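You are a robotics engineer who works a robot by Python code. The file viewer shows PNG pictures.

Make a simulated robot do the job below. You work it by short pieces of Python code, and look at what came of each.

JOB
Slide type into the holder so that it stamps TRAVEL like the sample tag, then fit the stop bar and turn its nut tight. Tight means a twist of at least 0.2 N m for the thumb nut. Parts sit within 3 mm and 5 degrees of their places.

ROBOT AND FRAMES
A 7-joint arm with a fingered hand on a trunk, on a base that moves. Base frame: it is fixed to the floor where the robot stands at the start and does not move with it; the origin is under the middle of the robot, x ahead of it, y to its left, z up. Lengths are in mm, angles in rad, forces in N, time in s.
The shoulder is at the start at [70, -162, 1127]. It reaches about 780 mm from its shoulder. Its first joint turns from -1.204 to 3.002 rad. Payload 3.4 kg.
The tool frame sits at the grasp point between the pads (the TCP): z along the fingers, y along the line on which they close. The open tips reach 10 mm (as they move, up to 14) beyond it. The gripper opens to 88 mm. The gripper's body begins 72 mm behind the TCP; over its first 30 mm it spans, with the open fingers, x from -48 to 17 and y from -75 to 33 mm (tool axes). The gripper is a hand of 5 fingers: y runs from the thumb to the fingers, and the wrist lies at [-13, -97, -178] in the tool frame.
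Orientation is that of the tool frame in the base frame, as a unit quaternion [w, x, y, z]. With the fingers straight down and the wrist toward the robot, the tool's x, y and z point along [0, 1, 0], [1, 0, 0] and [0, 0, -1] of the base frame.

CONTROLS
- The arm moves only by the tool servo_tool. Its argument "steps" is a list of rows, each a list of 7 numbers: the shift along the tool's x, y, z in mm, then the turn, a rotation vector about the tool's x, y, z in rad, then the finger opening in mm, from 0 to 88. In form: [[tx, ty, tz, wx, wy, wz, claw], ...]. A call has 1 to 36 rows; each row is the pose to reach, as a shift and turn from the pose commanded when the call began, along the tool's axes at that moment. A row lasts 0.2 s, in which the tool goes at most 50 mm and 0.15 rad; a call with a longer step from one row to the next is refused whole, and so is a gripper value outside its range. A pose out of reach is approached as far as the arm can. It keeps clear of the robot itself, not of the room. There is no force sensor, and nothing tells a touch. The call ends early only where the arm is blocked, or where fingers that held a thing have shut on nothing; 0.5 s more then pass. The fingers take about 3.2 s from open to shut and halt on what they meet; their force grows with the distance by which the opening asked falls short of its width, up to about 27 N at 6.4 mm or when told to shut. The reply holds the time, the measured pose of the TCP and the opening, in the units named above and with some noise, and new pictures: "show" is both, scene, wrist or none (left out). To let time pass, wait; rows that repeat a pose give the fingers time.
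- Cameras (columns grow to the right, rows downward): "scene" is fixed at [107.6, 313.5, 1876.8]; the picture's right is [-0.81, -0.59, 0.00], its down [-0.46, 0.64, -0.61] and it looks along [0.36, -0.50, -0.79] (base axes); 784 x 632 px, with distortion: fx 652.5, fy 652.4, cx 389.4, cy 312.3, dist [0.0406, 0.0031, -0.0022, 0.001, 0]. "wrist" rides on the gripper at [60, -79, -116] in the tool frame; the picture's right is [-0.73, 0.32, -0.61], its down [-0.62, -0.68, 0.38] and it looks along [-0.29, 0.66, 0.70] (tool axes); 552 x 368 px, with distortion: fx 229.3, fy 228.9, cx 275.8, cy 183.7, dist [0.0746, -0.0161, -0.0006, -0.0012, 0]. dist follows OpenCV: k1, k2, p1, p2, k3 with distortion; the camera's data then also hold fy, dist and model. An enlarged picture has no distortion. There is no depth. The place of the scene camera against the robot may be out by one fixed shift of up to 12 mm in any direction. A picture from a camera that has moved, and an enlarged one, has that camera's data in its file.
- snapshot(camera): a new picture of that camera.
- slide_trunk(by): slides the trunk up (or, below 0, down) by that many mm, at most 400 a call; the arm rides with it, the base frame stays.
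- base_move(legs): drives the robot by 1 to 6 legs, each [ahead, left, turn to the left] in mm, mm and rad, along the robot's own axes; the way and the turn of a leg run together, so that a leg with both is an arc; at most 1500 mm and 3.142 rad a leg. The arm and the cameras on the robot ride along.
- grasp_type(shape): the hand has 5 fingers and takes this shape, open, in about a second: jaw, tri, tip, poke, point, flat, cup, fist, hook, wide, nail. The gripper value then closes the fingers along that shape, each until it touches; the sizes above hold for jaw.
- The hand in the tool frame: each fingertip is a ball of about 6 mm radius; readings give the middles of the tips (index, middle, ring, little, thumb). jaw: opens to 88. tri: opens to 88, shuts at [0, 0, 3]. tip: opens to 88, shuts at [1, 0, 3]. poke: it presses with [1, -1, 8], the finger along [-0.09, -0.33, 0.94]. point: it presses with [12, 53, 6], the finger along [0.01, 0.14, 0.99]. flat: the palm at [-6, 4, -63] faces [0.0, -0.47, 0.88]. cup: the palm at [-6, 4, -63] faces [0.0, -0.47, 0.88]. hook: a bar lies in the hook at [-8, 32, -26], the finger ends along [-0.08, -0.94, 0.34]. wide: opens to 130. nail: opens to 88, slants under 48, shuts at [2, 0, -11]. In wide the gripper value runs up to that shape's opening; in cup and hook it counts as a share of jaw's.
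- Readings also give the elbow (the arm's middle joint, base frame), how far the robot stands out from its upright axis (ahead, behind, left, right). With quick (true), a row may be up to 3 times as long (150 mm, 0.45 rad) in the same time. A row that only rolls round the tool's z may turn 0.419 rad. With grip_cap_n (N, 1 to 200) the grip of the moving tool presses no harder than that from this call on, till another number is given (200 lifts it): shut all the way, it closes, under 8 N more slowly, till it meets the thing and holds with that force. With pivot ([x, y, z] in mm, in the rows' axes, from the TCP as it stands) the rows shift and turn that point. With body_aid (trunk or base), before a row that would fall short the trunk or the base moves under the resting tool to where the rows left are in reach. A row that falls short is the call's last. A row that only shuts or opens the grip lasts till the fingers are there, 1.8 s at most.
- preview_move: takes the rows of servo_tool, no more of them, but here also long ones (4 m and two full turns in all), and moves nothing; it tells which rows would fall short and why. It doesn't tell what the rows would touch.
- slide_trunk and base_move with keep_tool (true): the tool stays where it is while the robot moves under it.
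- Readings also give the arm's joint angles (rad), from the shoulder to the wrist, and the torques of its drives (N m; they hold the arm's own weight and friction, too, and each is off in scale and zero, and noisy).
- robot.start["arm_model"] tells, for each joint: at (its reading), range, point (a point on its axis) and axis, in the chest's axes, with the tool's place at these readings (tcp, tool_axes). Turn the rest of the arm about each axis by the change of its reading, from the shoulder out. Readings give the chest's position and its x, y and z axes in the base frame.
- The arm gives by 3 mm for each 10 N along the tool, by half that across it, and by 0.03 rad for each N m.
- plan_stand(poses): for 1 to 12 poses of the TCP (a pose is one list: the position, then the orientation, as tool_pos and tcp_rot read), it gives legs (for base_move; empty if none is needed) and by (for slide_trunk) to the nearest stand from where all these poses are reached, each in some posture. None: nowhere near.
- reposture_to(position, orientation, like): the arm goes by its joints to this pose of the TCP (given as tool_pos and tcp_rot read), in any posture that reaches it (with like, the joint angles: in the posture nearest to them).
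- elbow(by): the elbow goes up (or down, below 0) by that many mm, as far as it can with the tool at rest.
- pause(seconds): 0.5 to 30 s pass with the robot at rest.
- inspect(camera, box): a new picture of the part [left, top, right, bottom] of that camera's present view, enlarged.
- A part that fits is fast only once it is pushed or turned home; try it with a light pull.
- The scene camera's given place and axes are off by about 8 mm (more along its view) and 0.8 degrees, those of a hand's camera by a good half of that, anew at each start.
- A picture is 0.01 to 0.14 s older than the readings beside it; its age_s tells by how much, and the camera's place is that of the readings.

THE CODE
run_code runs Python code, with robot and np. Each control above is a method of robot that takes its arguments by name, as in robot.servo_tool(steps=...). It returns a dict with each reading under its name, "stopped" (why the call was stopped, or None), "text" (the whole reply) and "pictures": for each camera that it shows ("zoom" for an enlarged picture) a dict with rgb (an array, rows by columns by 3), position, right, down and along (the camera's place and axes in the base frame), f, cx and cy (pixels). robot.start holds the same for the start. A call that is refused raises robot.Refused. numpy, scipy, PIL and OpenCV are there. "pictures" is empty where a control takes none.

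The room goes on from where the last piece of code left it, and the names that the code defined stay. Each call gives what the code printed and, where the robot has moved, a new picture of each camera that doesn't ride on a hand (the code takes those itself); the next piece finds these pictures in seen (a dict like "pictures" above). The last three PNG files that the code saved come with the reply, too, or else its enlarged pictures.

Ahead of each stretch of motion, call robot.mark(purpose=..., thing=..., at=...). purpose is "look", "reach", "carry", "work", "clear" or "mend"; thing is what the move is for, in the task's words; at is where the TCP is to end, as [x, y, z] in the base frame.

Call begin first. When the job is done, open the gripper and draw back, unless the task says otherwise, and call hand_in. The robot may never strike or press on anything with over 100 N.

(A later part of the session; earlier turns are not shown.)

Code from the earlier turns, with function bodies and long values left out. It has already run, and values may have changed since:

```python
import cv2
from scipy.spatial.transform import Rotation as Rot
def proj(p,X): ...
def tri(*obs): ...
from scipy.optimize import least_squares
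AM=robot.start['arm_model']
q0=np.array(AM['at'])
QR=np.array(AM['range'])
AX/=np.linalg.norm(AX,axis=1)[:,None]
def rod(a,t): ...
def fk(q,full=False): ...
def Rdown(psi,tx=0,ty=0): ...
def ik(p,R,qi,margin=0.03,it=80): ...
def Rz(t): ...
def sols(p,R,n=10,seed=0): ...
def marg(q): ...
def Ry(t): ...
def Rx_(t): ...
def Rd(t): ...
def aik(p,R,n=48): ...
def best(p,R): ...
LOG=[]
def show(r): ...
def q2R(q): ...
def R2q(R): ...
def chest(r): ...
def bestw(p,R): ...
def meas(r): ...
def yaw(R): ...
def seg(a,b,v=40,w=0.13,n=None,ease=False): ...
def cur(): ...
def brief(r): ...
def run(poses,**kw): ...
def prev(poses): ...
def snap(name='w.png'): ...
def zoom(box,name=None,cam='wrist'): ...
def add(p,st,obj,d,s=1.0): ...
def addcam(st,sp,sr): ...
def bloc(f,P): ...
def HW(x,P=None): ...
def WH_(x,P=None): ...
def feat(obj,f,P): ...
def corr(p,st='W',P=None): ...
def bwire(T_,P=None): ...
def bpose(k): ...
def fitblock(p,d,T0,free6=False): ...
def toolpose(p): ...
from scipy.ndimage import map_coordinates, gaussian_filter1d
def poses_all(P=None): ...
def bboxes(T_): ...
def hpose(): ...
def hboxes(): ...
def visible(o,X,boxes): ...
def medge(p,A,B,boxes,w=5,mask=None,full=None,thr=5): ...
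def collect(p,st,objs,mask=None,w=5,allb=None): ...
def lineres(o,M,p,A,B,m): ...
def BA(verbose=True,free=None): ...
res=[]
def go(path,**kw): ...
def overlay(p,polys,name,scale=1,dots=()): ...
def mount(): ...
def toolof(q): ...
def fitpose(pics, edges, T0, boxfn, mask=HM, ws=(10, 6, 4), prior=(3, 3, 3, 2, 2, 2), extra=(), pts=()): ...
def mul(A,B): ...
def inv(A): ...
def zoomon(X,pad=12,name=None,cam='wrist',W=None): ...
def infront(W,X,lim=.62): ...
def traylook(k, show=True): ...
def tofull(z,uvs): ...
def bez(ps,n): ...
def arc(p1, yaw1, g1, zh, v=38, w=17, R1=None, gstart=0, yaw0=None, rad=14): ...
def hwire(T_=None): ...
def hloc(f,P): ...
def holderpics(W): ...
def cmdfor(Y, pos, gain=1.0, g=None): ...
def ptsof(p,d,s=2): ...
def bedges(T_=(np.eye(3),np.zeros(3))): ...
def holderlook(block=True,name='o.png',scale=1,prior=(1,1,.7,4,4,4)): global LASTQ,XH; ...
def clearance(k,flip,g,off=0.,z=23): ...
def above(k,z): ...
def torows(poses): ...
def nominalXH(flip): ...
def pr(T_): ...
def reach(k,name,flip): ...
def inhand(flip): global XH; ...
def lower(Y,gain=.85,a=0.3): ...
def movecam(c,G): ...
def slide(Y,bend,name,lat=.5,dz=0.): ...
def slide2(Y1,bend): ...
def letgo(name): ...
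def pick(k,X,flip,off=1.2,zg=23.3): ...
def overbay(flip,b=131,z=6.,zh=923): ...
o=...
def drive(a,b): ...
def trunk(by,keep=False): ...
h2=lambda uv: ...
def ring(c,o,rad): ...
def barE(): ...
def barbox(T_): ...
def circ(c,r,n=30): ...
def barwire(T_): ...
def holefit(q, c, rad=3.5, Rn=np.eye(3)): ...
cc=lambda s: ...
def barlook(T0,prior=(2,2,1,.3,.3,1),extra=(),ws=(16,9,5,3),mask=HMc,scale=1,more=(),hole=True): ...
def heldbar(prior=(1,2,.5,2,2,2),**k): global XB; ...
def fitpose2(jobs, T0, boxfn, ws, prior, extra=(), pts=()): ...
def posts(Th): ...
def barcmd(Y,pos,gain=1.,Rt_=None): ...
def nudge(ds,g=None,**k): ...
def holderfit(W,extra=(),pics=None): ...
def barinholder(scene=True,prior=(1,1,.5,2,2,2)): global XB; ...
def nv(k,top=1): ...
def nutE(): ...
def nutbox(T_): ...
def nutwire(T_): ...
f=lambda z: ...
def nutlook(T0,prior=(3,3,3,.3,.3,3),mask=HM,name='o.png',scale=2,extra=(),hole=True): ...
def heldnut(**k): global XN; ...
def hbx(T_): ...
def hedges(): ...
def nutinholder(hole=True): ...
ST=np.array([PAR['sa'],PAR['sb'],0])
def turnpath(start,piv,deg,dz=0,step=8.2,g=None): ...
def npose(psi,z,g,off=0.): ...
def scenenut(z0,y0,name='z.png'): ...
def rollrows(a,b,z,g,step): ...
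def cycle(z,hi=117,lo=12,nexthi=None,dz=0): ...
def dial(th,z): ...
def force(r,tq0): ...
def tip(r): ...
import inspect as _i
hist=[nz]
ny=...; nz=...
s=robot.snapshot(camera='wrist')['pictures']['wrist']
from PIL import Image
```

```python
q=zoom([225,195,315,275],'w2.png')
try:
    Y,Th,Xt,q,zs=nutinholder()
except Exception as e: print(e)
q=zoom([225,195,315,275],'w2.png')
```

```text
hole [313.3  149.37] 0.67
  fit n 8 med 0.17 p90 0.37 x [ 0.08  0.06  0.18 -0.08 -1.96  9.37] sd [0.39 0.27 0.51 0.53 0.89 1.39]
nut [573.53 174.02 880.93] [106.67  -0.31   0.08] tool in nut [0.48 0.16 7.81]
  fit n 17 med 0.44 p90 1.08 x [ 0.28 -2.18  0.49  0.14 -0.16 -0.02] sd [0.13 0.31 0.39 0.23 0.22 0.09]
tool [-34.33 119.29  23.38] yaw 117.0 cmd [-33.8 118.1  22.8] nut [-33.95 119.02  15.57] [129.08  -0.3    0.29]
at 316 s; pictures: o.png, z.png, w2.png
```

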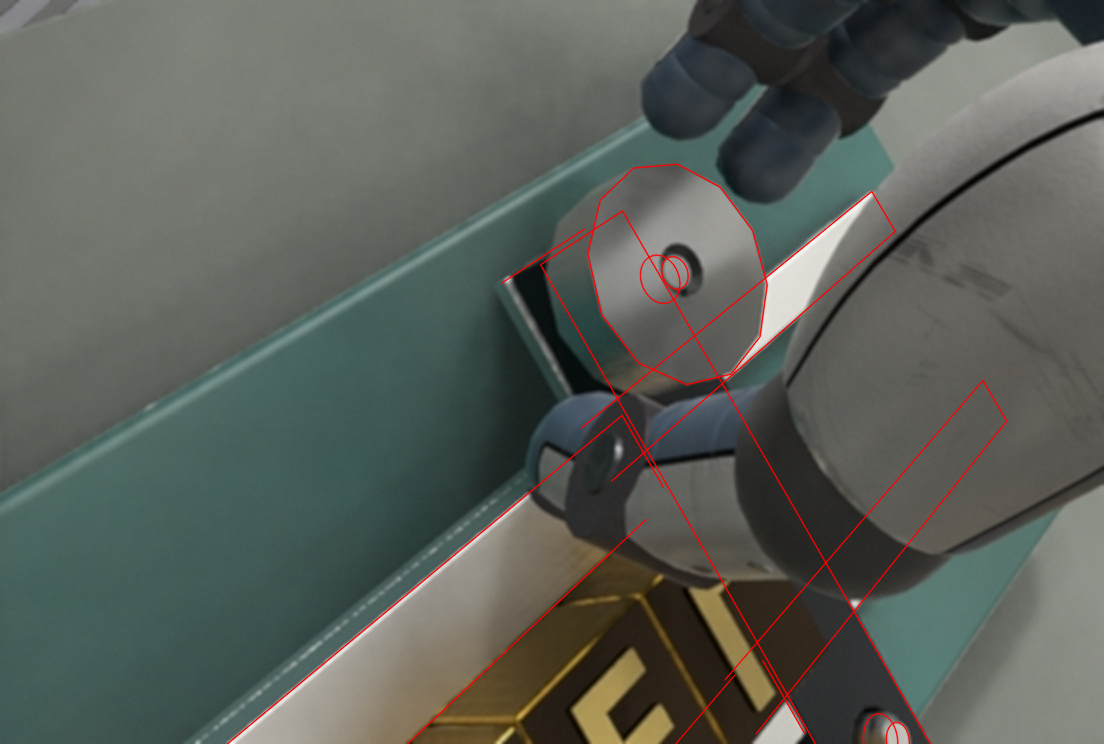

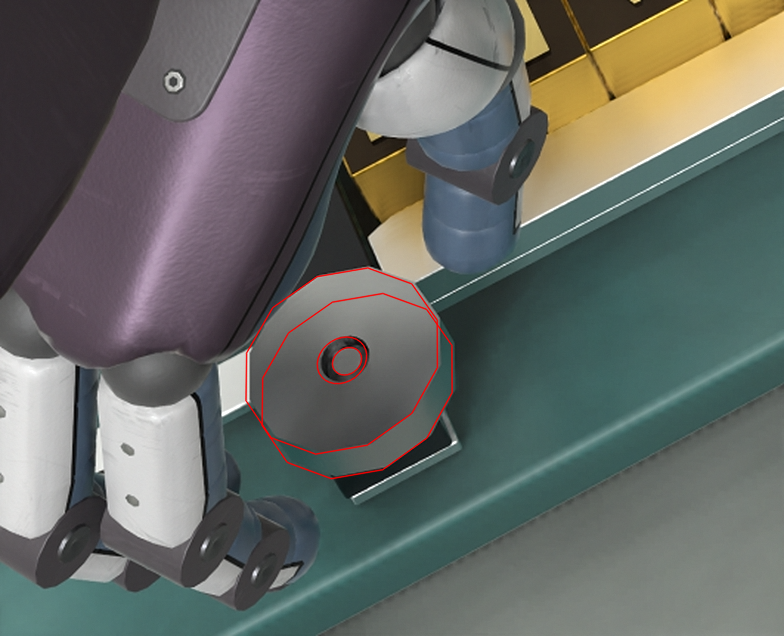

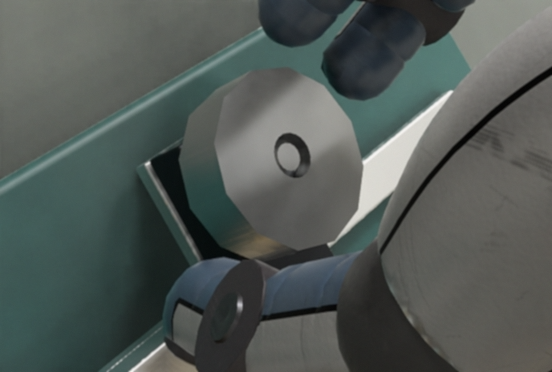

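```python
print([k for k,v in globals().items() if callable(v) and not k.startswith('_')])
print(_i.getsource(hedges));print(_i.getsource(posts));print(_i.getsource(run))
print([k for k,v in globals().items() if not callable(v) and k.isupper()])
zs=zoom([176,496,196,516],None,'scene');im=zs['rgb'].astype(float)/255
Image.fromarray((im**0.5*255).astype(np.uint8)).save('z.png')
q=zoom([236,215,276,255],None);im=q['rgb'].astype(float)/255
Image.fromarray((im**0.5*255).astype(np.uint8)).resize((1104,736)).save('w2.png')
```

```text
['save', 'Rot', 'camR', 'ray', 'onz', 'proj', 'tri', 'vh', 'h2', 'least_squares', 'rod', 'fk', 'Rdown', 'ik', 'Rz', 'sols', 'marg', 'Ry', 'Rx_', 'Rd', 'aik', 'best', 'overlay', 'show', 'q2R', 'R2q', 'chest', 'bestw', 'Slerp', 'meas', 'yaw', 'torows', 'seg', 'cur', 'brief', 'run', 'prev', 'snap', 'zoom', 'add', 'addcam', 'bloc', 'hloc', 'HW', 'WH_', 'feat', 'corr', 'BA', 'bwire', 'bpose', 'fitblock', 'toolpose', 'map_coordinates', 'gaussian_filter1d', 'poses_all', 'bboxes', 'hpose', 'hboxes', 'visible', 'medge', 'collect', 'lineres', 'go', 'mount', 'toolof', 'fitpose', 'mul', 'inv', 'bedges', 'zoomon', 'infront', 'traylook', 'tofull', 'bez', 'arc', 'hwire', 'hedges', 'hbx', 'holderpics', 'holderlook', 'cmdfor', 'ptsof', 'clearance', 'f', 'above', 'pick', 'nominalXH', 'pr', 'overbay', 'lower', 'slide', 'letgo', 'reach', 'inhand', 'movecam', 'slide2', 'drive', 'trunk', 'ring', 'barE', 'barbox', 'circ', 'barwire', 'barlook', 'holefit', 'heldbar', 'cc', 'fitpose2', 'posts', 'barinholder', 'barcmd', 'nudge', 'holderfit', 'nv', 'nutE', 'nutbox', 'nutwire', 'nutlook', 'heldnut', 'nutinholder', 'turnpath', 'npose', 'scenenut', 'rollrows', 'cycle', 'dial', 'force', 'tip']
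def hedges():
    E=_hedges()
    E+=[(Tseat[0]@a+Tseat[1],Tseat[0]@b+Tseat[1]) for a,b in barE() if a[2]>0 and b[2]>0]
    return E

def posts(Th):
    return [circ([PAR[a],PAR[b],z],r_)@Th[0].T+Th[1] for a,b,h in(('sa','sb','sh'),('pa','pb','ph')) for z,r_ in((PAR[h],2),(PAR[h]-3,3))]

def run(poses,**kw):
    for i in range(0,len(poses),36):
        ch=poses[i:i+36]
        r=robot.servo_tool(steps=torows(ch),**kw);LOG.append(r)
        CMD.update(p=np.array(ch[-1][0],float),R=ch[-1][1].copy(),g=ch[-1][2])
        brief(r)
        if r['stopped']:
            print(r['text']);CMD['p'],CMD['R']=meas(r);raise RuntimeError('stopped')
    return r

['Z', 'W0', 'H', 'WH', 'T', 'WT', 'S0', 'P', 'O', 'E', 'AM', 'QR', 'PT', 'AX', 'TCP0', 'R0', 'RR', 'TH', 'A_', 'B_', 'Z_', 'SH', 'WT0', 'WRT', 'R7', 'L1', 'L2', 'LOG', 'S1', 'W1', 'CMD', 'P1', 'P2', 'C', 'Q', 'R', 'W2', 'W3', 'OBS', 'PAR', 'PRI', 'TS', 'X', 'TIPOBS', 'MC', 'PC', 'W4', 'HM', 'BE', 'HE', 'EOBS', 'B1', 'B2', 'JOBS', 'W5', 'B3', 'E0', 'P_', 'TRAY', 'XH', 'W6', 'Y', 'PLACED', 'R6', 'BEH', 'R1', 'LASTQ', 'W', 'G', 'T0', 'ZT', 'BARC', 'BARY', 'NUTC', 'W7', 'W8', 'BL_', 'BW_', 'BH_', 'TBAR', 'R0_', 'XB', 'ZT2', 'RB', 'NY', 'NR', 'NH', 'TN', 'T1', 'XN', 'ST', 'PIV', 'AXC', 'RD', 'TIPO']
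at 316 s; pictures: z.png, w2.png
```

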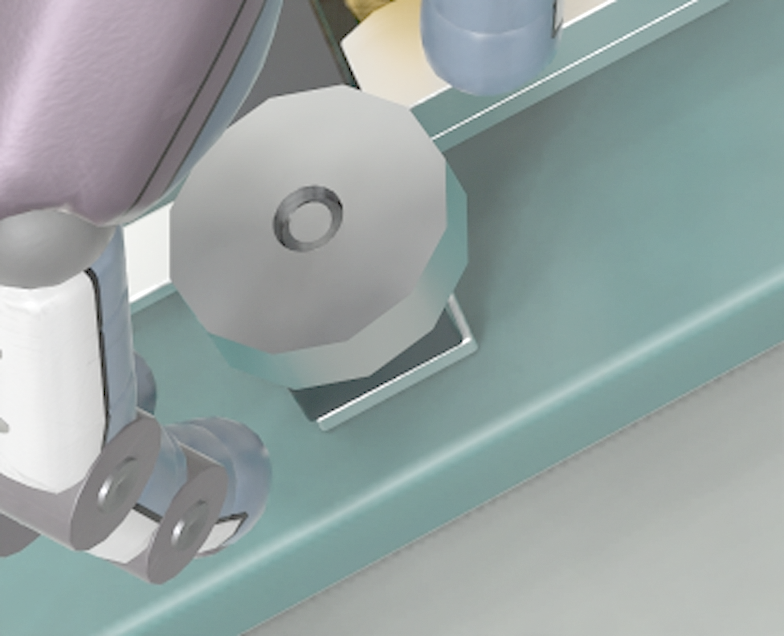

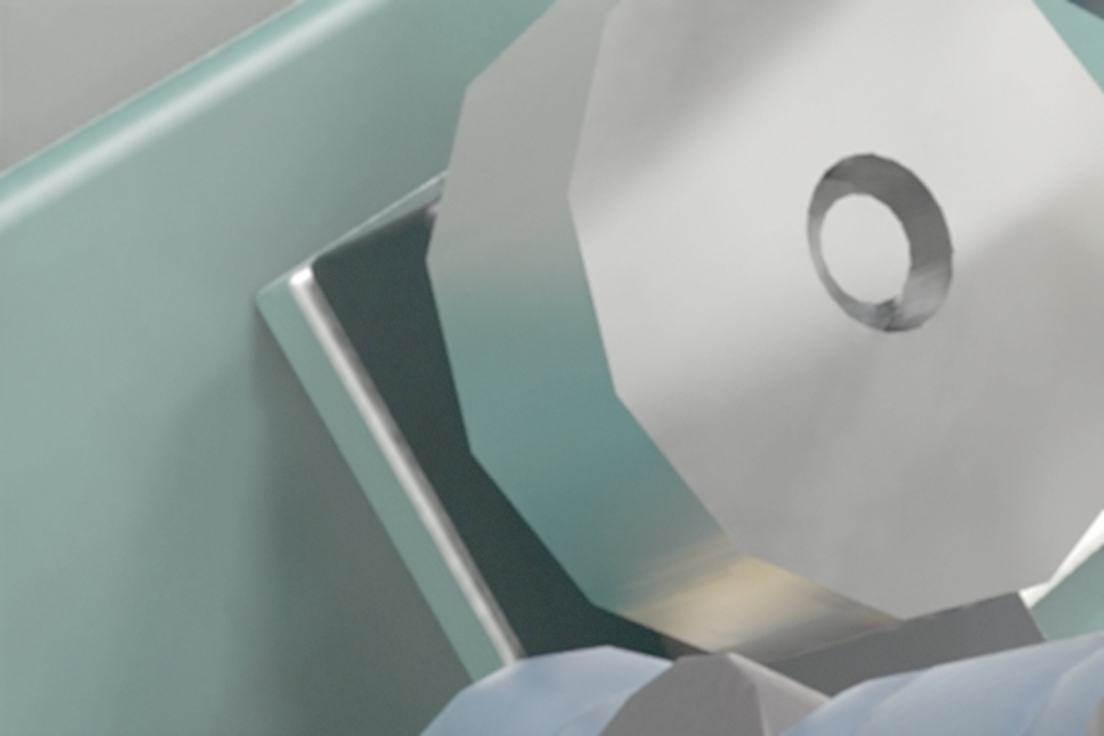

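```python
def tqavg(n=12):
    out=[]
    for k in range(n):
        r=robot.snapshot(camera='wrist')
        if 'joint torques' not in r: return None
        out.append(r['joint torques'])
    return np.mean(out,0)
print(robot.snapshot(camera='wrist').keys())
ZG=21.9
robot.mark(purpose='work',thing='thumb nut',at=[float(v) for v in npose(117,ZG,0)[0]])
r0=go([npose(117,ZG,31),npose(117,ZG,0)],grip_cap_n=18)
print(r0['fingertips'])
scenenut(15.8,160)
q=zoom([225,195,315,275],'w2.png')
```

```text
dict_keys(['stopped', 'text', 'taken', 'pictures'])
t 317.6 stop None p [573.8 178.6 888.2] yaw 94.47 tilt [-0.13  0.34] dp [-0.11  3.36  1.36] open 16.8 q [ 1.06  1.18 -2.31  1.76 -0.55  0.29  0.9 ] tq [ 4.39  6.27  2.37  0.27 -0.08 -0.09 -0.03]
[[7.1, 12.9, 2.9], [-7.9, 12.5, 2.6], [-21.2, -6.2, -51.1], [-30.9, -5.8, -55.5], [1.2, -17.9, 2.1]]
scene nut z 15.50 yaw 160.0 score 9.91
at 318 s; pictures: scene, z.png, w2.png
```

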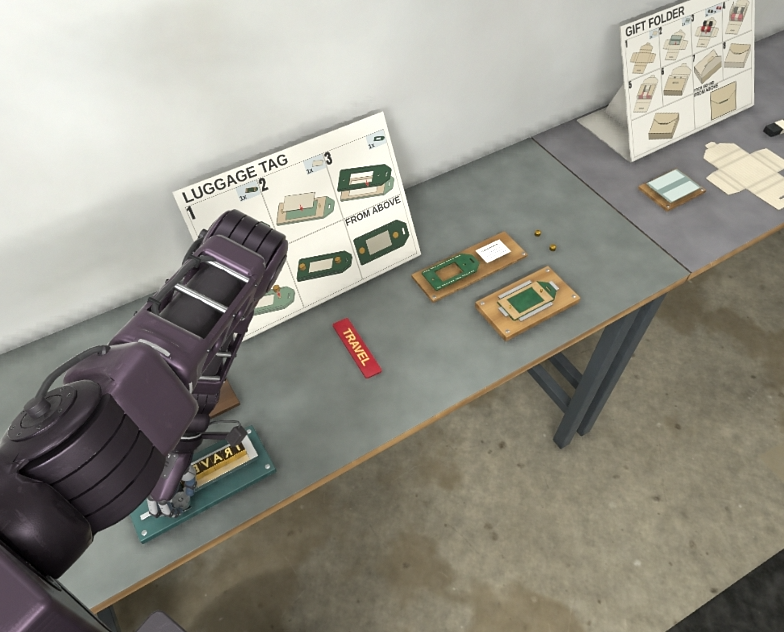

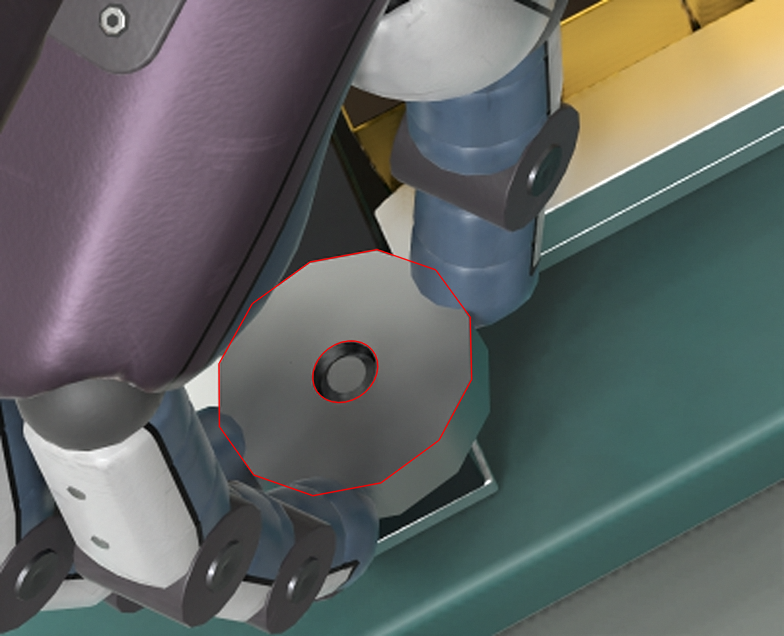

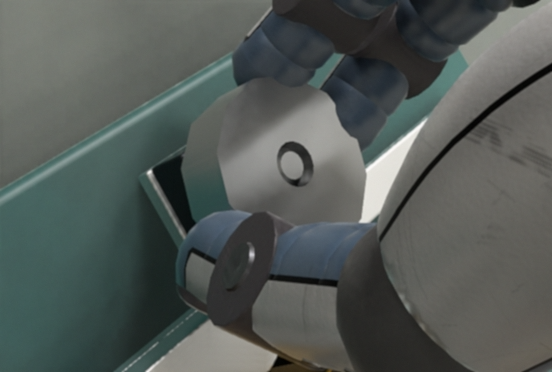

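```python
r1=go(rollrows(117,99,ZG,0,6))
print(r1['fingertips'])
scenenut(15.8,152)
q=zoom([225,195,315,275],'w2.png')
def wrench(r,tq0):
    c,C=chest(r);pp,RR,ps,axs=fk(np.array(r['joint angles']),True);J=np.c_[np.cross(axs,pp-ps)/1000,axs@C.T[:,2]]
    w=np.array([1,1,1,1.3,6,6,10]);x=np.linalg.lstsq(J*w[:,None],(np.array(r['joint torques'])-tq0)*w,rcond=None)[0];return C@x[:3],x[3],J[:,3]
print(wrench(r1,np.array(r0['joint torques'])))
```

```text
t 318.6 stop None p [572.  177.3 887.9] yaw 77.14 tilt [-0.23  0.03] dp [-1.91  2.06  1.06] open 15.8 q [ 0.84  1.26 -2.09  1.81 -0.35  0.14  0.86] tq [ 4.26  9.4   4.04 -0.22  0.07 -0.8  -0.1 ]
[[6.6, 11.0, 2.7], [-8.0, 14.5, 4.4], [-20.7, -4.3, -54.6], [-30.4, -5.0, -59.1], [-4.4, -18.0, 1.2]]
scene nut z 15.50 yaw 160.0 score 10.67
(array([ 1.36, -4.95,  4.33]), np.float64(-0.11323010744243811), array([-0.  , -0.75, -0.2 ,  0.34, -0.84,  0.46, -0.8 ]))
at 319 s; pictures: scene, z.png, w2.png
```

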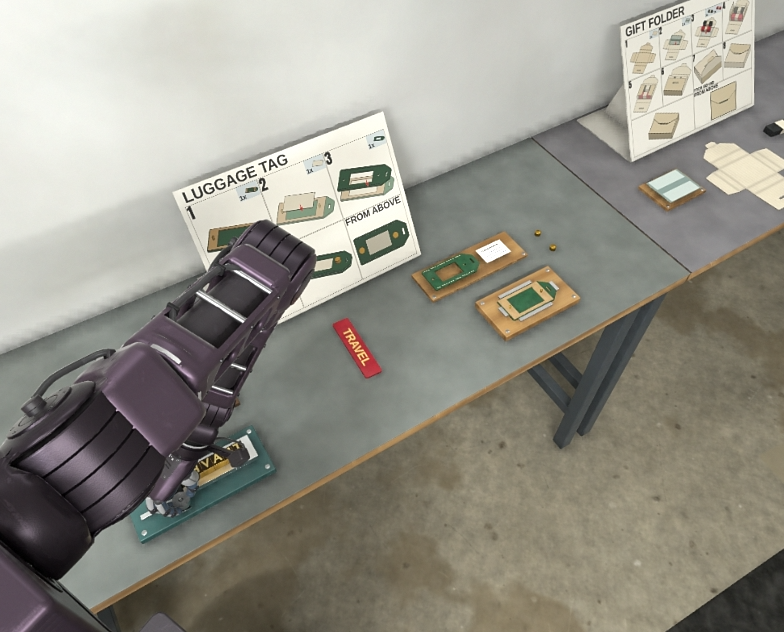

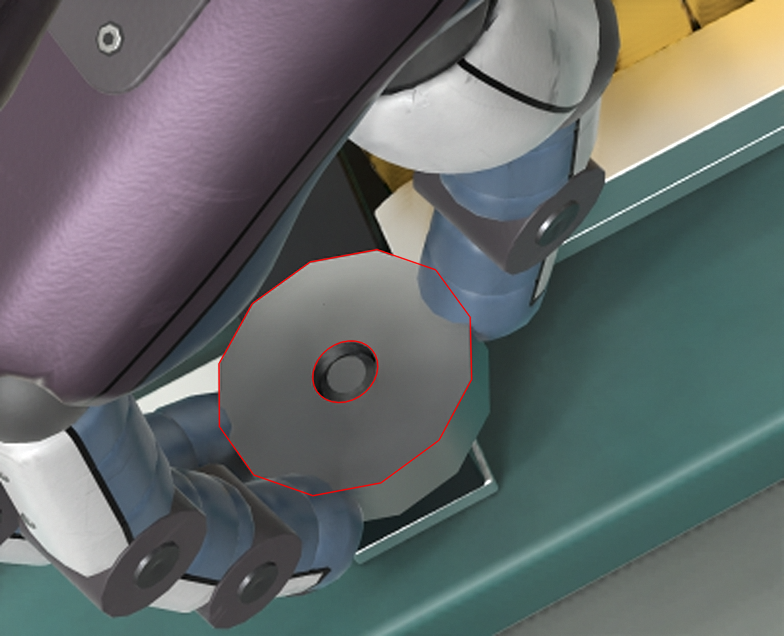

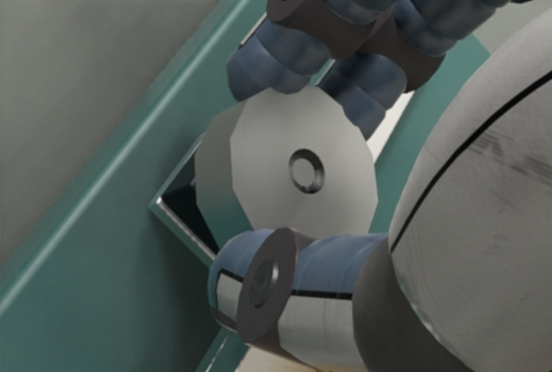

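```python
r2=go(rollrows(99,79,ZG,0,6.7))
print(r2['fingertips'])
scenenut(15.8,150)
print(wrench(r2,np.array(r0['joint torques'])))
q=zoom([225,195,315,275],'w2.png')
```

```text
t 319.7 stop None p [571.8 177.7 887.4] yaw 57.01 tilt [-0.55  0.16] dp [-2.11  2.46  0.56] open 15.2 q [ 0.19  1.31 -1.4   1.88 -0.12 -0.04  0.76] tq [ 3.92 13.47  5.58  0.23 -0.24 -0.57  0.  ]
[[8.5, 10.1, 2.3], [-8.8, 13.0, 3.6], [-20.7, -4.3, -54.6], [-30.4, -5.0, -59.1], [-3.9, -17.8, 0.4]]
scene nut z 15.50 yaw 159.0 score 10.08
(array([ -2.99, -10.85,  18.29]), np.float64(-0.07961716707150229), array([-0.  , -0.2 , -0.26,  0.36, -0.78,  0.42, -0.8 ]))
at 320 s; pictures: scene, z.png, w2.png
```

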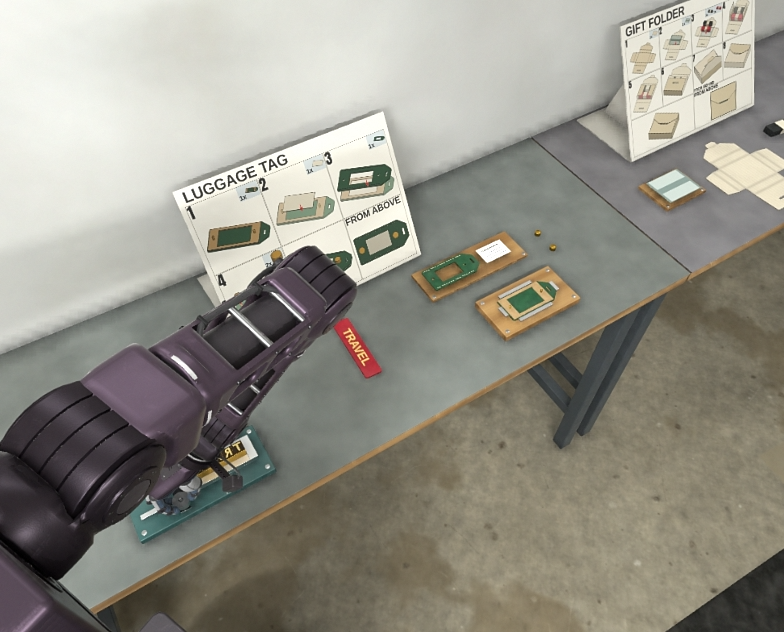

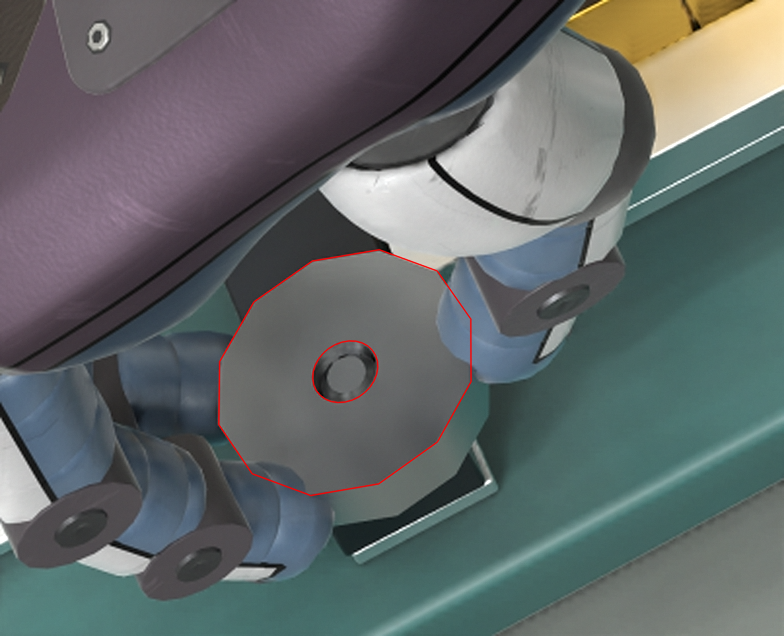

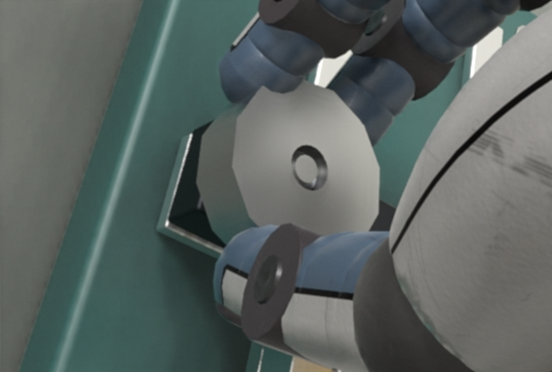

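```python
Z316=zs
def regs(r):
    q=np.array(r['joint angles']);c,C=chest(r);g=C.T@np.array([0,0,9.81])
    pp,RR,ps,axs=fk(q,True)
    Rl=[];Rc=np.eye(3)
    for j in range(7):
        Rc=Rot.from_rotvec(axs[j]*(q[j]-QR[j])).as_matrix()@Rc;Rl.append(Rc)
    A=np.zeros((7,21))
    for j in range(7):
        for k in range(j,7):
            for m in range(3): A[j,3*k+m]=axs[j]@np.cross(Rl[k][:,m],g)
    return A
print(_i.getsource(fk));print(QR)
L=[r for r in LOG if 'joint torques' in r];print(len(L))
A=np.array([regs(r) for r in L]);TQ=np.array([r['joint torques'] for r in L])
sig=np.array([.3,.4,.25,.2,.06,.05,.03])
def res(x): return np.r_[(((A@x[:21])*(1+x[21:28])+x[28:35]-TQ)/sig).ravel(),x[:21]*.1,x[21:28]/.05,x[28:35]/sig/3]
o=least_squares(res,np.zeros(35),loss='soft_l1');GX=o.x
E_=TQ-((A@GX[:21])*(1+GX[21:28])+GX[28:35])
print('scale',GX[21:28],'zero',GX[28:35]);print('mad sd',1.48*np.median(abs(E_),0).round(3))
for r,e in list(zip(L,E_))[-14:]: print(r['time'],e.round(2))
```

```text
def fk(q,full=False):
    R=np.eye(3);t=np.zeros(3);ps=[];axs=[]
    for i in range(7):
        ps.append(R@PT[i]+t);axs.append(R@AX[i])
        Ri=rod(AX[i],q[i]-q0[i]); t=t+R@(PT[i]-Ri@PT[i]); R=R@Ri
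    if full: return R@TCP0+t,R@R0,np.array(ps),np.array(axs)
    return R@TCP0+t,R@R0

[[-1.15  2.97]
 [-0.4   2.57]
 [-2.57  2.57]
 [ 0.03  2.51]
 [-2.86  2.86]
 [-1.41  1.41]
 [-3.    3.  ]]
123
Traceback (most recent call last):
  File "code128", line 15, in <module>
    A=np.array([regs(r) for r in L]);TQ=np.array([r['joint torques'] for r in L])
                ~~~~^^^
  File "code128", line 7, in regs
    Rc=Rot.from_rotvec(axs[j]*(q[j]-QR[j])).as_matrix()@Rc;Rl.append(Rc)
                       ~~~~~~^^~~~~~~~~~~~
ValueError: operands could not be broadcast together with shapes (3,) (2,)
at 320 s; pictures: none, as the robot has not moved
```

```python
print(q0, [j['at'] for j in AM['joints']] if isinstance(AM,dict) and 'joints' in AM else AM)
def regs(r):
    q=np.array(r['joint angles']);c,C=chest(r);g=C.T@np.array([0,0,9.81])
    pp,RR,ps,axs=fk(q,True)
    Rl=[];Rc=np.eye(3)
    for j in range(7):
        Rc=Rc@rod(AX[j],q[j]-q0[j]);Rl.append(Rc)
    A=np.zeros((7,21))
    for j in range(7):
        for k in range(j,7):
            for m in range(3): A[j,3*k+m]=axs[j]@np.cross(Rl[k][:,m],g)
    return A
LG=[r for r in LOG if 'joint torques' in r];print(len(LG))
AG=np.array([regs(r) for r in LG]);TQ=np.array([r['joint torques'] for r in LG])
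sig=np.array([.3,.4,.25,.2,.06,.05,.03])
def resg(x): return np.r_[(((AG@x[:21])*(1+x[21:28])+x[28:35]-TQ)/sig).ravel(),x[:21]*.1,x[21:28]/.05,x[28:35]/sig/3]
o=least_squares(resg,np.zeros(35),loss='soft_l1');GX=o.x
EG=TQ-((AG@GX[:21])*(1+GX[21:28])+GX[28:35])
print('scale',GX[21:28],'zero',GX[28:35]);print('mad sd',1.48*np.median(abs(EG),0).round(3))
for r,e in list(zip(LG,EG))[-16:]: print(r['time'],e.round(2))
```

```text
[ 2.68 -0.04 -1.47  2.09  2.01 -1.42  2.11] {'at': [2.68187, -0.0384, -1.47253, 2.08846, 2.00643, -1.41616, 2.11482], 'range': [[-1.15192, 2.96706], [-0.40143, 2.56563], [-2.56563, 2.56563], [0.03491, 2.51327], [-2.86234, 2.86234], [-1.41372, 1.41372], [-3.00197, 3.00197]], 'point': [[57.3, -94.6, -0.7], [57.3, -161.1, -0.7], [97.5, -157.5, 82.7], [188.2, -120.8, 277.7], [171.9, -35.2, 263.4], [117.7, 114.8, 185.5], [151.7, 114.7, 142.3]], 'axis': [[0.0, -1.0, 0.0005], [0.9011, -0.0002, -0.4336], [0.4333, 0.0389, 0.9004], [-0.8951, -0.0978, 0.435], [-0.3056, 0.845, -0.4389], [0.672, 0.518, 0.5293], [0.6195, -0.0014, -0.785]], 'slides': [False, False, False, False, False, False, False], 'tcp': [218.5, 127.1, 9.9], 'tool_axes': [[0.0005, 1.0, -0.0014], [0.9998, -0.0005, 0.0223], [0.0223, -0.0014, -0.9998]]}
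123
scale [-0.29  0.12  0.01 -0.06  0.06 -0.07  0.  ] zero [-0.19  0.33  0.45  0.05 -0.11  0.04  0.02]
mad sd [0.4  0.71 0.24 0.29 0.1  0.08 0.03]
225.5 [ 0.3   0.27 -0.05  0.06 -0.03 -0.07 -0.  ]
226.4 [ 0.51 -0.39 -0.25 -0.12 -0.07 -0.2   0.02]
227.2 [-0.15  0.31 -0.38 -0.64 -0.14 -0.13 -0.02]
228.6 [-1.54  0.99 -1.73 -2.31 -0.66 -0.6  -0.12]
229.4 [ 0.12 -0.39  0.1  -0.3   0.05  0.07  0.01]
232.4 [ 0.   -0.27  0.1  -0.01  0.04  0.01 -0.01]
244.7 [-0.28  0.4   0.17 -0.2   0.14  0.06  0.02]
256.4 [-0.47 -0.57  0.16 -0.2   0.07 -0.07 -0.02]
267.7 [ 0.19  0.11 -0.15 -0.16 -0.04 -0.01  0.03]
279.6 [ 0.36 -0.64 -0.22  0.22 -0.05 -0.09  0.03]
291.4 [ 0.4  -0.71 -0.2   0.02 -0.02 -0.02  0.03]
302.9 [ 0.16 -0.49  0.22  0.29  0.02 -0.01 -0.01]
315.6 [ 0.22 -0.62 -0.24  0.33 -0.04 -0.06  0.05]
317.6 [ 0.51  0.76  0.2  -0.97 -0.15 -0.38 -0.06]
318.6 [ 1.19  1.77  1.81 -1.69  0.08 -1.11 -0.13]
319.7 [ 2.15  2.26  3.16 -1.62 -0.15 -0.91 -0.03]
at 320 s; pictures: none, as the robot has not moved
```

```python
def resid(r): return (np.array(r['joint torques'])-((regs(r)@GX[:21])*(1+GX[21:28])+GX[28:35]))
def wrench(rs):
    Js=[];es=[]
    sg=np.array([.4,.7,.25,.28,.09,.07,.03])
    for r in rs:
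        c,C=chest(r);pp,RR,ps,axs=fk(np.array(r['joint angles']),True)
        pn=pp+RR@[0,-1.5,2.8]
        Js.append(np.c_[np.cross(axs,pn-ps)@RR/1000,axs@RR]);es.append(resid(r))
    J=np.mean(Js,0)/sg[:,None];e=np.mean(es,0)/sg
    Hh=J.T@J+np.diag([0,0,0,1/.06**2,1/.06**2,0]);x=np.linalg.solve(Hh,J.T@e)
    print('F tool',x[:3].round(1),'M tool',x[3:].round(3),'sd',np.sqrt(np.diag(np.linalg.inv(Hh))).round(2));return x
np.set_printoptions(precision=3)
for r in LG[-7:]: wrench([r])
wrench([LG[-13]])
def fineyaw(zs,y0,edges=None,z0=15.55):
    zs=corr(zs,'S');im=cv2.GaussianBlur(zs['rgb'].astype(np.float32),(0,0),1.2)
    gx=cv2.Sobel(im,cv2.CV_32F,1,0);gy=cv2.Sobel(im,cv2.CV_32F,0,1);V=np.array([nv(k) for k in range(13)]);t=np.linspace(.08,.92,24)[:,None,None]
    def sc(x):
        U=proj(zs,HW((V*[x[3],x[3],1])@Rz(np.radians(x[0])).T+ST+[x[1],x[2],z0]));d=np.diff(U,axis=0);n=np.c_[-d[:,1],d[:,0]]/np.linalg.norm(d,axis=1)[:,None];P_=(U[:-1]+t*d)
        g=np.stack([map_coordinates(gx[...,c],[P_[...,1],P_[...,0]],order=1)*n[None,:,0]+map_coordinates(gy[...,c],[P_[...,1],P_[...,0]],order=1)*n[None,:,1] for c in range(3)],-1)
        return -np.sqrt(np.linalg.norm(g,axis=2)).mean()
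    from scipy.optimize import minimize
    x0=np.array([y0,0,0,1.]);o=minimize(sc,x0,method='Nelder-Mead',options=dict(initial_simplex=np.r_[[x0],x0+np.diag([1,.05,.05,.004])],xatol=1e-3,fatol=1e-5));return o.x
print(fineyaw(Z316,160))
Z320=zoom([176,496,196,516],'z.png','scene');print(fineyaw(Z320,159))
```

```text
F tool [-0.1  0.6  1.2] M tool [ 0.012 -0.     0.034] sd [0.42 1.03 1.7  0.06 0.06 0.05]
F tool [-0.   0.2  0.3] M tool [0.005 0.007 0.024] sd [0.41 0.98 1.62 0.06 0.06 0.05]
F tool [-0.5  1.1  0.7] M tool [ 0.002 -0.001 -0.003] sd [0.42 1.01 1.68 0.06 0.06 0.05]
F tool [-0.   0.9  1.4] M tool [ 0.013 -0.     0.051] sd [0.42 1.   1.65 0.06 0.06 0.05]
F tool [-0.9 -2.1  0.1] M tool [ 0.003 -0.    -0.014] sd [0.42 1.   1.65 0.06 0.06 0.05]
F tool [-4.8 -1.6  1.5] M tool [ 0.002 -0.022  0.107] sd [0.4  1.16 1.95 0.06 0.06 0.05]
F tool [-6.6 -0.6 -2.3] M tool [-0.002 -0.005  0.211] sd [0.41 1.21 2.04 0.06 0.06 0.05]
F tool [ 0.6 -3.1  9. ] M tool [ 0.01  -0.005 -0.057] sd [0.41 0.92 1.47 0.06 0.06 0.05]
[160.25    0.034   0.066   0.997]
[158.821  -0.021   0.062   0.997]
at 320 s; pictures: z.png
```

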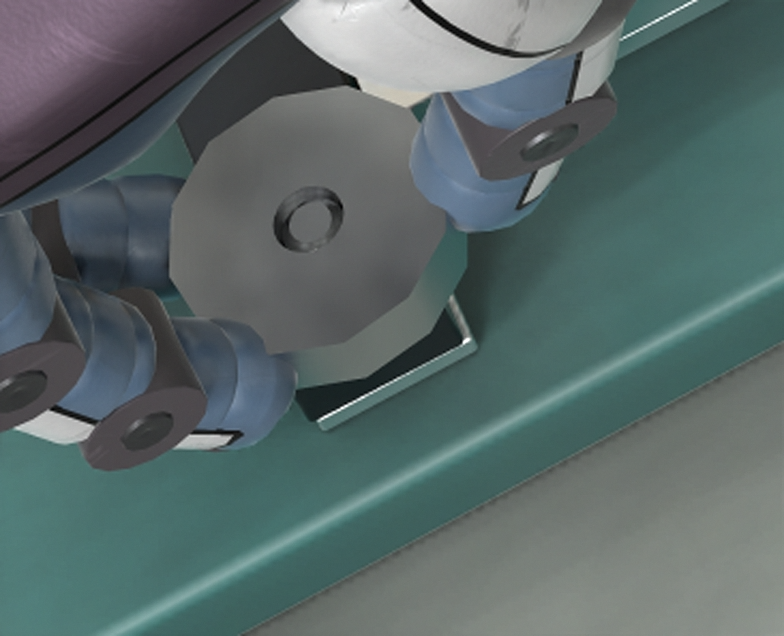

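```python
ZG=21.2
r3=go([npose(78,21.7,0),npose(76,21.4,0)]+rollrows(76,61,ZG,0,5),grip_cap_n=27)
print(r3['fingertips']);wrench([r3])
Z321=zoom([176,496,196,516],'z.png','scene');print(fineyaw(Z321,158))
q=zoom([225,195,315,275],'w2.png')
```

```text
t 321.1 stop None p [577.2 177.1 888. ] yaw 39.33 tilt [0.044 0.36 ] dp [3.29  1.864 1.86 ] open 13.5 q [-0.365  1.232 -0.794  1.946 -0.232 -0.216  0.955] tq [-0.54 10.62  1.84  1.13  0.12 -0.21  0.24]
[[5.8, 12.2, 3.2], [-6.1, 12.6, 3.0], [-20.7, -4.3, -54.6], [-30.4, -5.0, -59.1], [-5.6, -17.4, 1.2]]
F tool [-0.2 -2.1  1.6] M tool [-0.     0.001  0.311] sd [0.42 1.48 2.48 0.06 0.06 0.05]
[156.135  -0.016  -0.021   1.   ]
at 321 s; pictures: scene, z.png, w2.png
```

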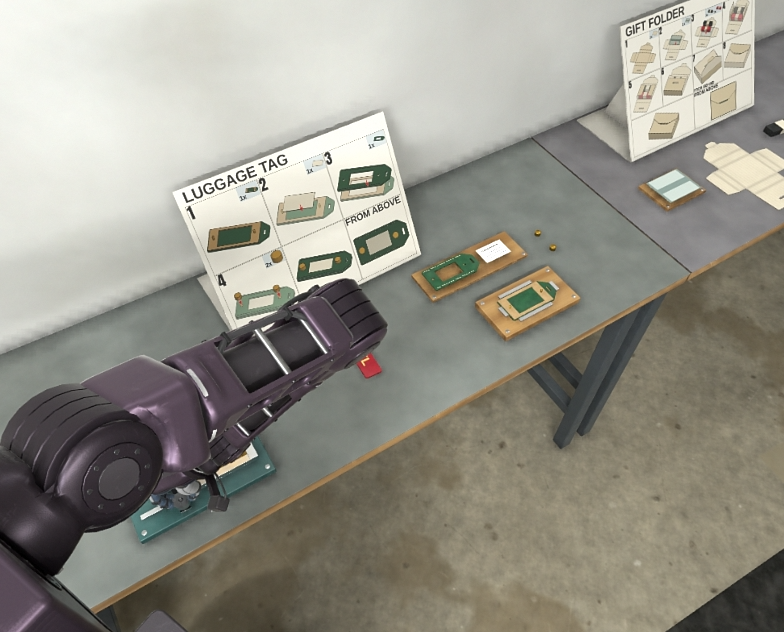

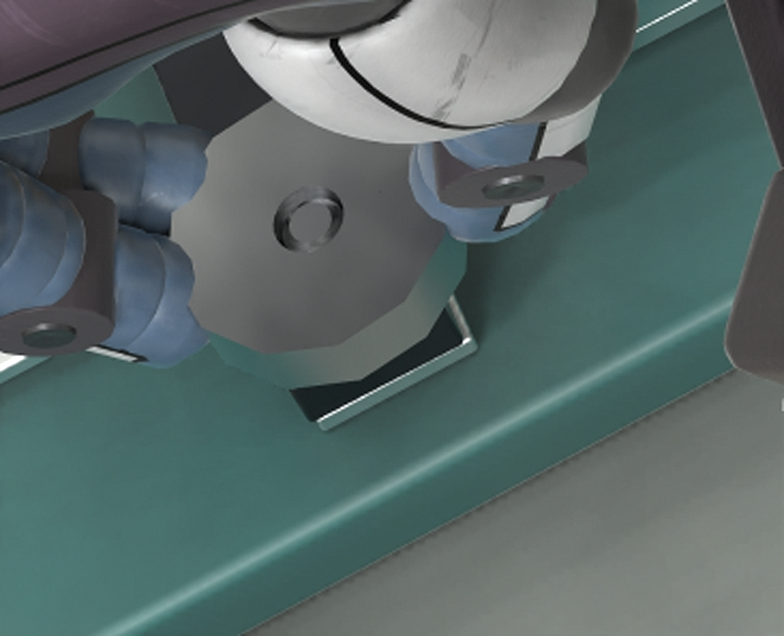

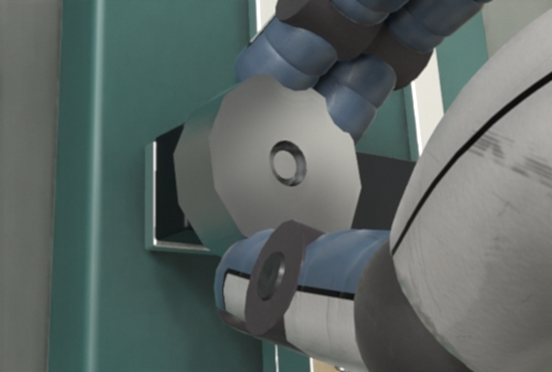

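```python
r4=go(rollrows(61,43,ZG,0,4.5))
print(r4['fingertips']);wrench([r4])
Z322=zoom([176,496,196,516],'z.png','scene');print(fineyaw(Z322,155))
q=zoom([225,195,315,275],'w2.png')
```

```text
t 322.4 stop None p [578.4 170.  887.4] yaw 21.03 tilt [ 0.443 -0.165] dp [ 4.49  -5.236  1.26 ] open 12.5 q [-0.593  1.101 -0.534  2.004 -0.316 -0.426  1.122] tq [-2.1   3.86 -1.18  5.45  0.72  1.84  0.49]
[[12.9, 13.4, 3.7], [-11.1, 5.4, -0.9], [-20.7, -4.3, -54.6], [-30.4, -5.0, -59.1], [-1.6, -14.8, 1.4]]
F tool [10.6  1.4  4.6] M tool [ 0.017 -0.015  0.198] sd [0.47 1.28 2.21 0.06 0.06 0.05]
[146.506  -0.005  -0.041   1.001]
at 322 s; pictures: scene, z.png, w2.png
```

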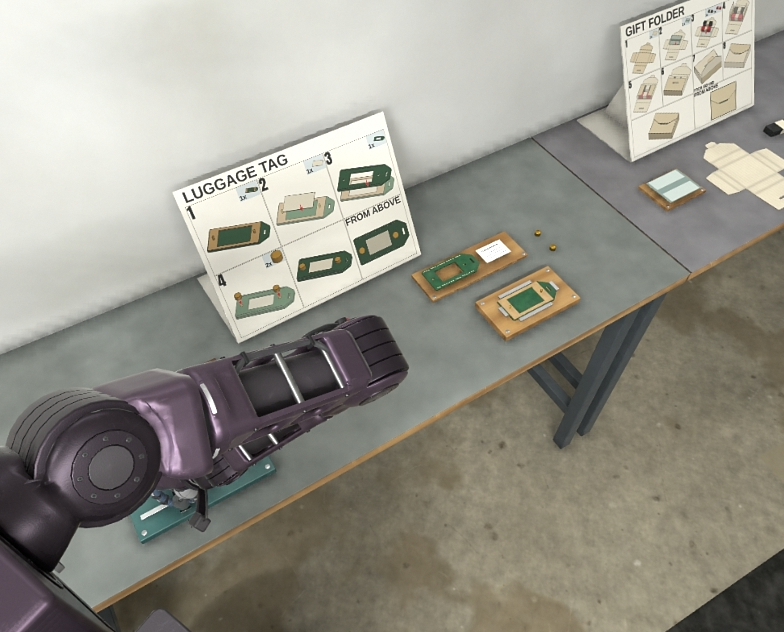

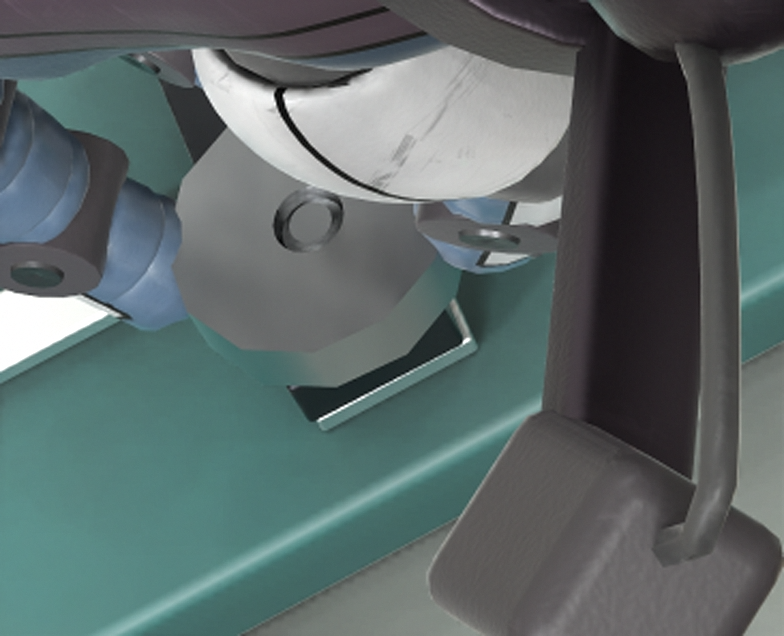

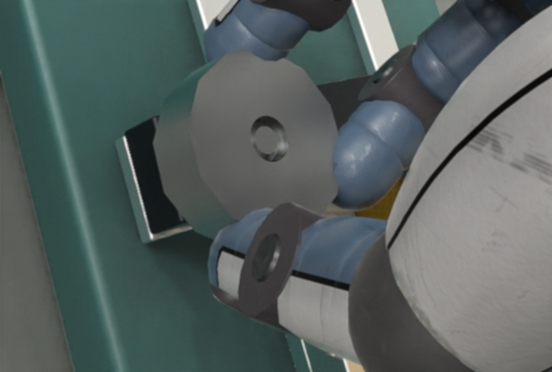

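```python
end=npose(43,110,44,off=-130)
robot.mark(purpose='clear',thing='thumb nut',at=[float(v) for v in end[0]])
path=[npose(43,ZG,44),npose(43,30,44),npose(43,48,44),npose(43,70,44,-8),npose(43,90,44,-32),npose(43,103,44,-68),npose(43,109,44,-105),end]
print(robot.preview_move(steps=torows(path))['text'])
r5=go(path)
Z324=zoom([176,496,196,516],'z.png','scene')
s=snap(None);Image.fromarray(s['rgb']).resize((1104,736)).save('w.png')
```

```text
every row is in reach
fingertips at the last pose, as now bent (base frame): [[460.0, 146.0, 972.0], [461.0, 122.0, 976.0], [456.0, 108.0, 1031.0], [459.0, 99.0, 1035.0], [439.0, 122.0, 975.0]]
t 325.9 stop None p [453.4 129.  977. ] yaw 20.52 tilt [-0.254  0.036] dp [ 1.169 -0.476  2.06 ] open 44.3 q [-1.068  1.649 -0.766  2.255 -1.267 -0.932  2.218] tq [-0.51  5.23 -0.52  1.84 -0.38 -0.2   0.04]
at 326 s; pictures: scene, z.png, w.png
```

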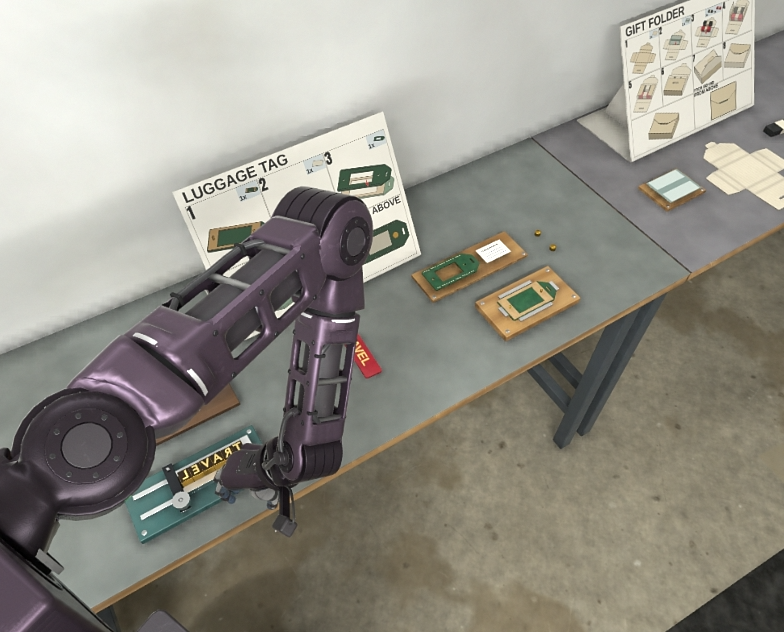

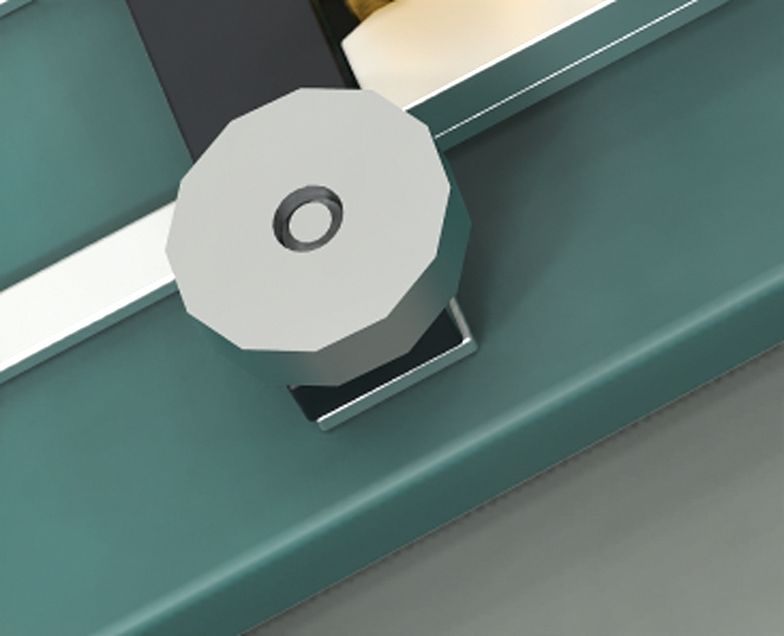

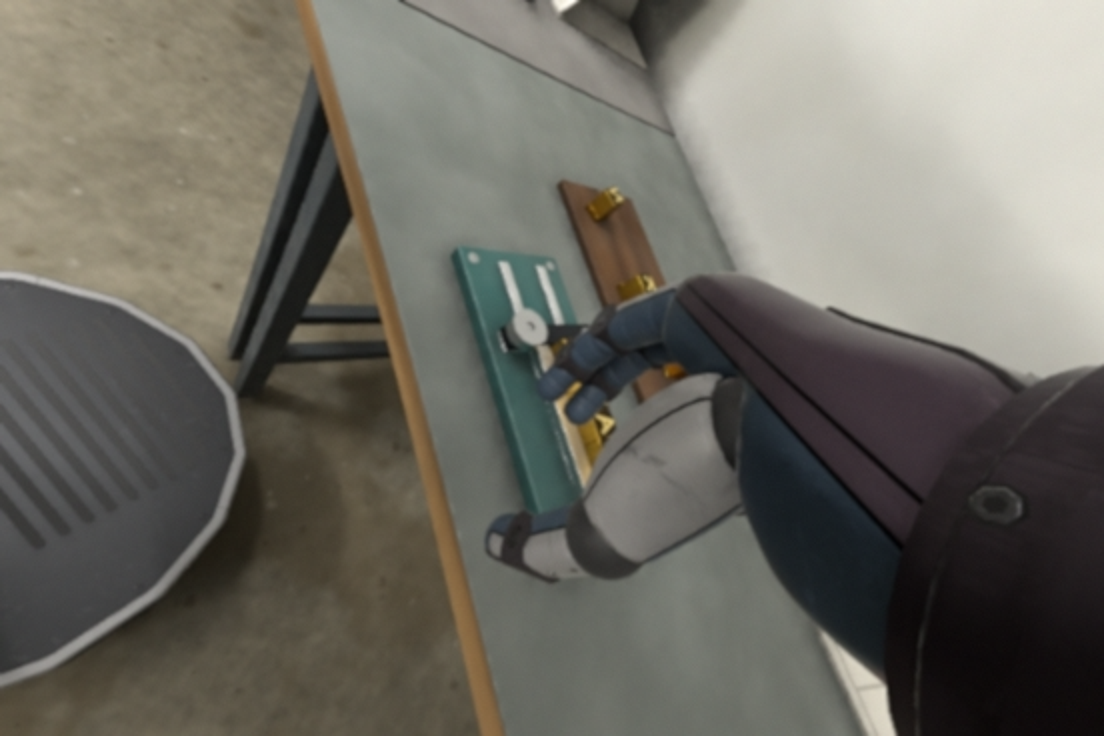

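```python
print(fineyaw(Z324,147));scenenut(15.8,147,'z0.png')
zs=zoom([150,425,265,520],'z.png','scene')
q=zoom([243,145,298,185],None);Image.fromarray(((q['rgb']/255)**.7*255).astype(np.uint8)).resize((1104,736)).save('w2.png')
q=zoom([220,80,400,215],None);Image.fromarray(q['rgb']).resize((1104,736)).save('w3.png')
```

```text
[146.94    0.039   0.057   0.997]
scene nut z 15.70 yaw 147.0 score 20.21
at 326 s; pictures: z.png, w2.png, w3.png
```

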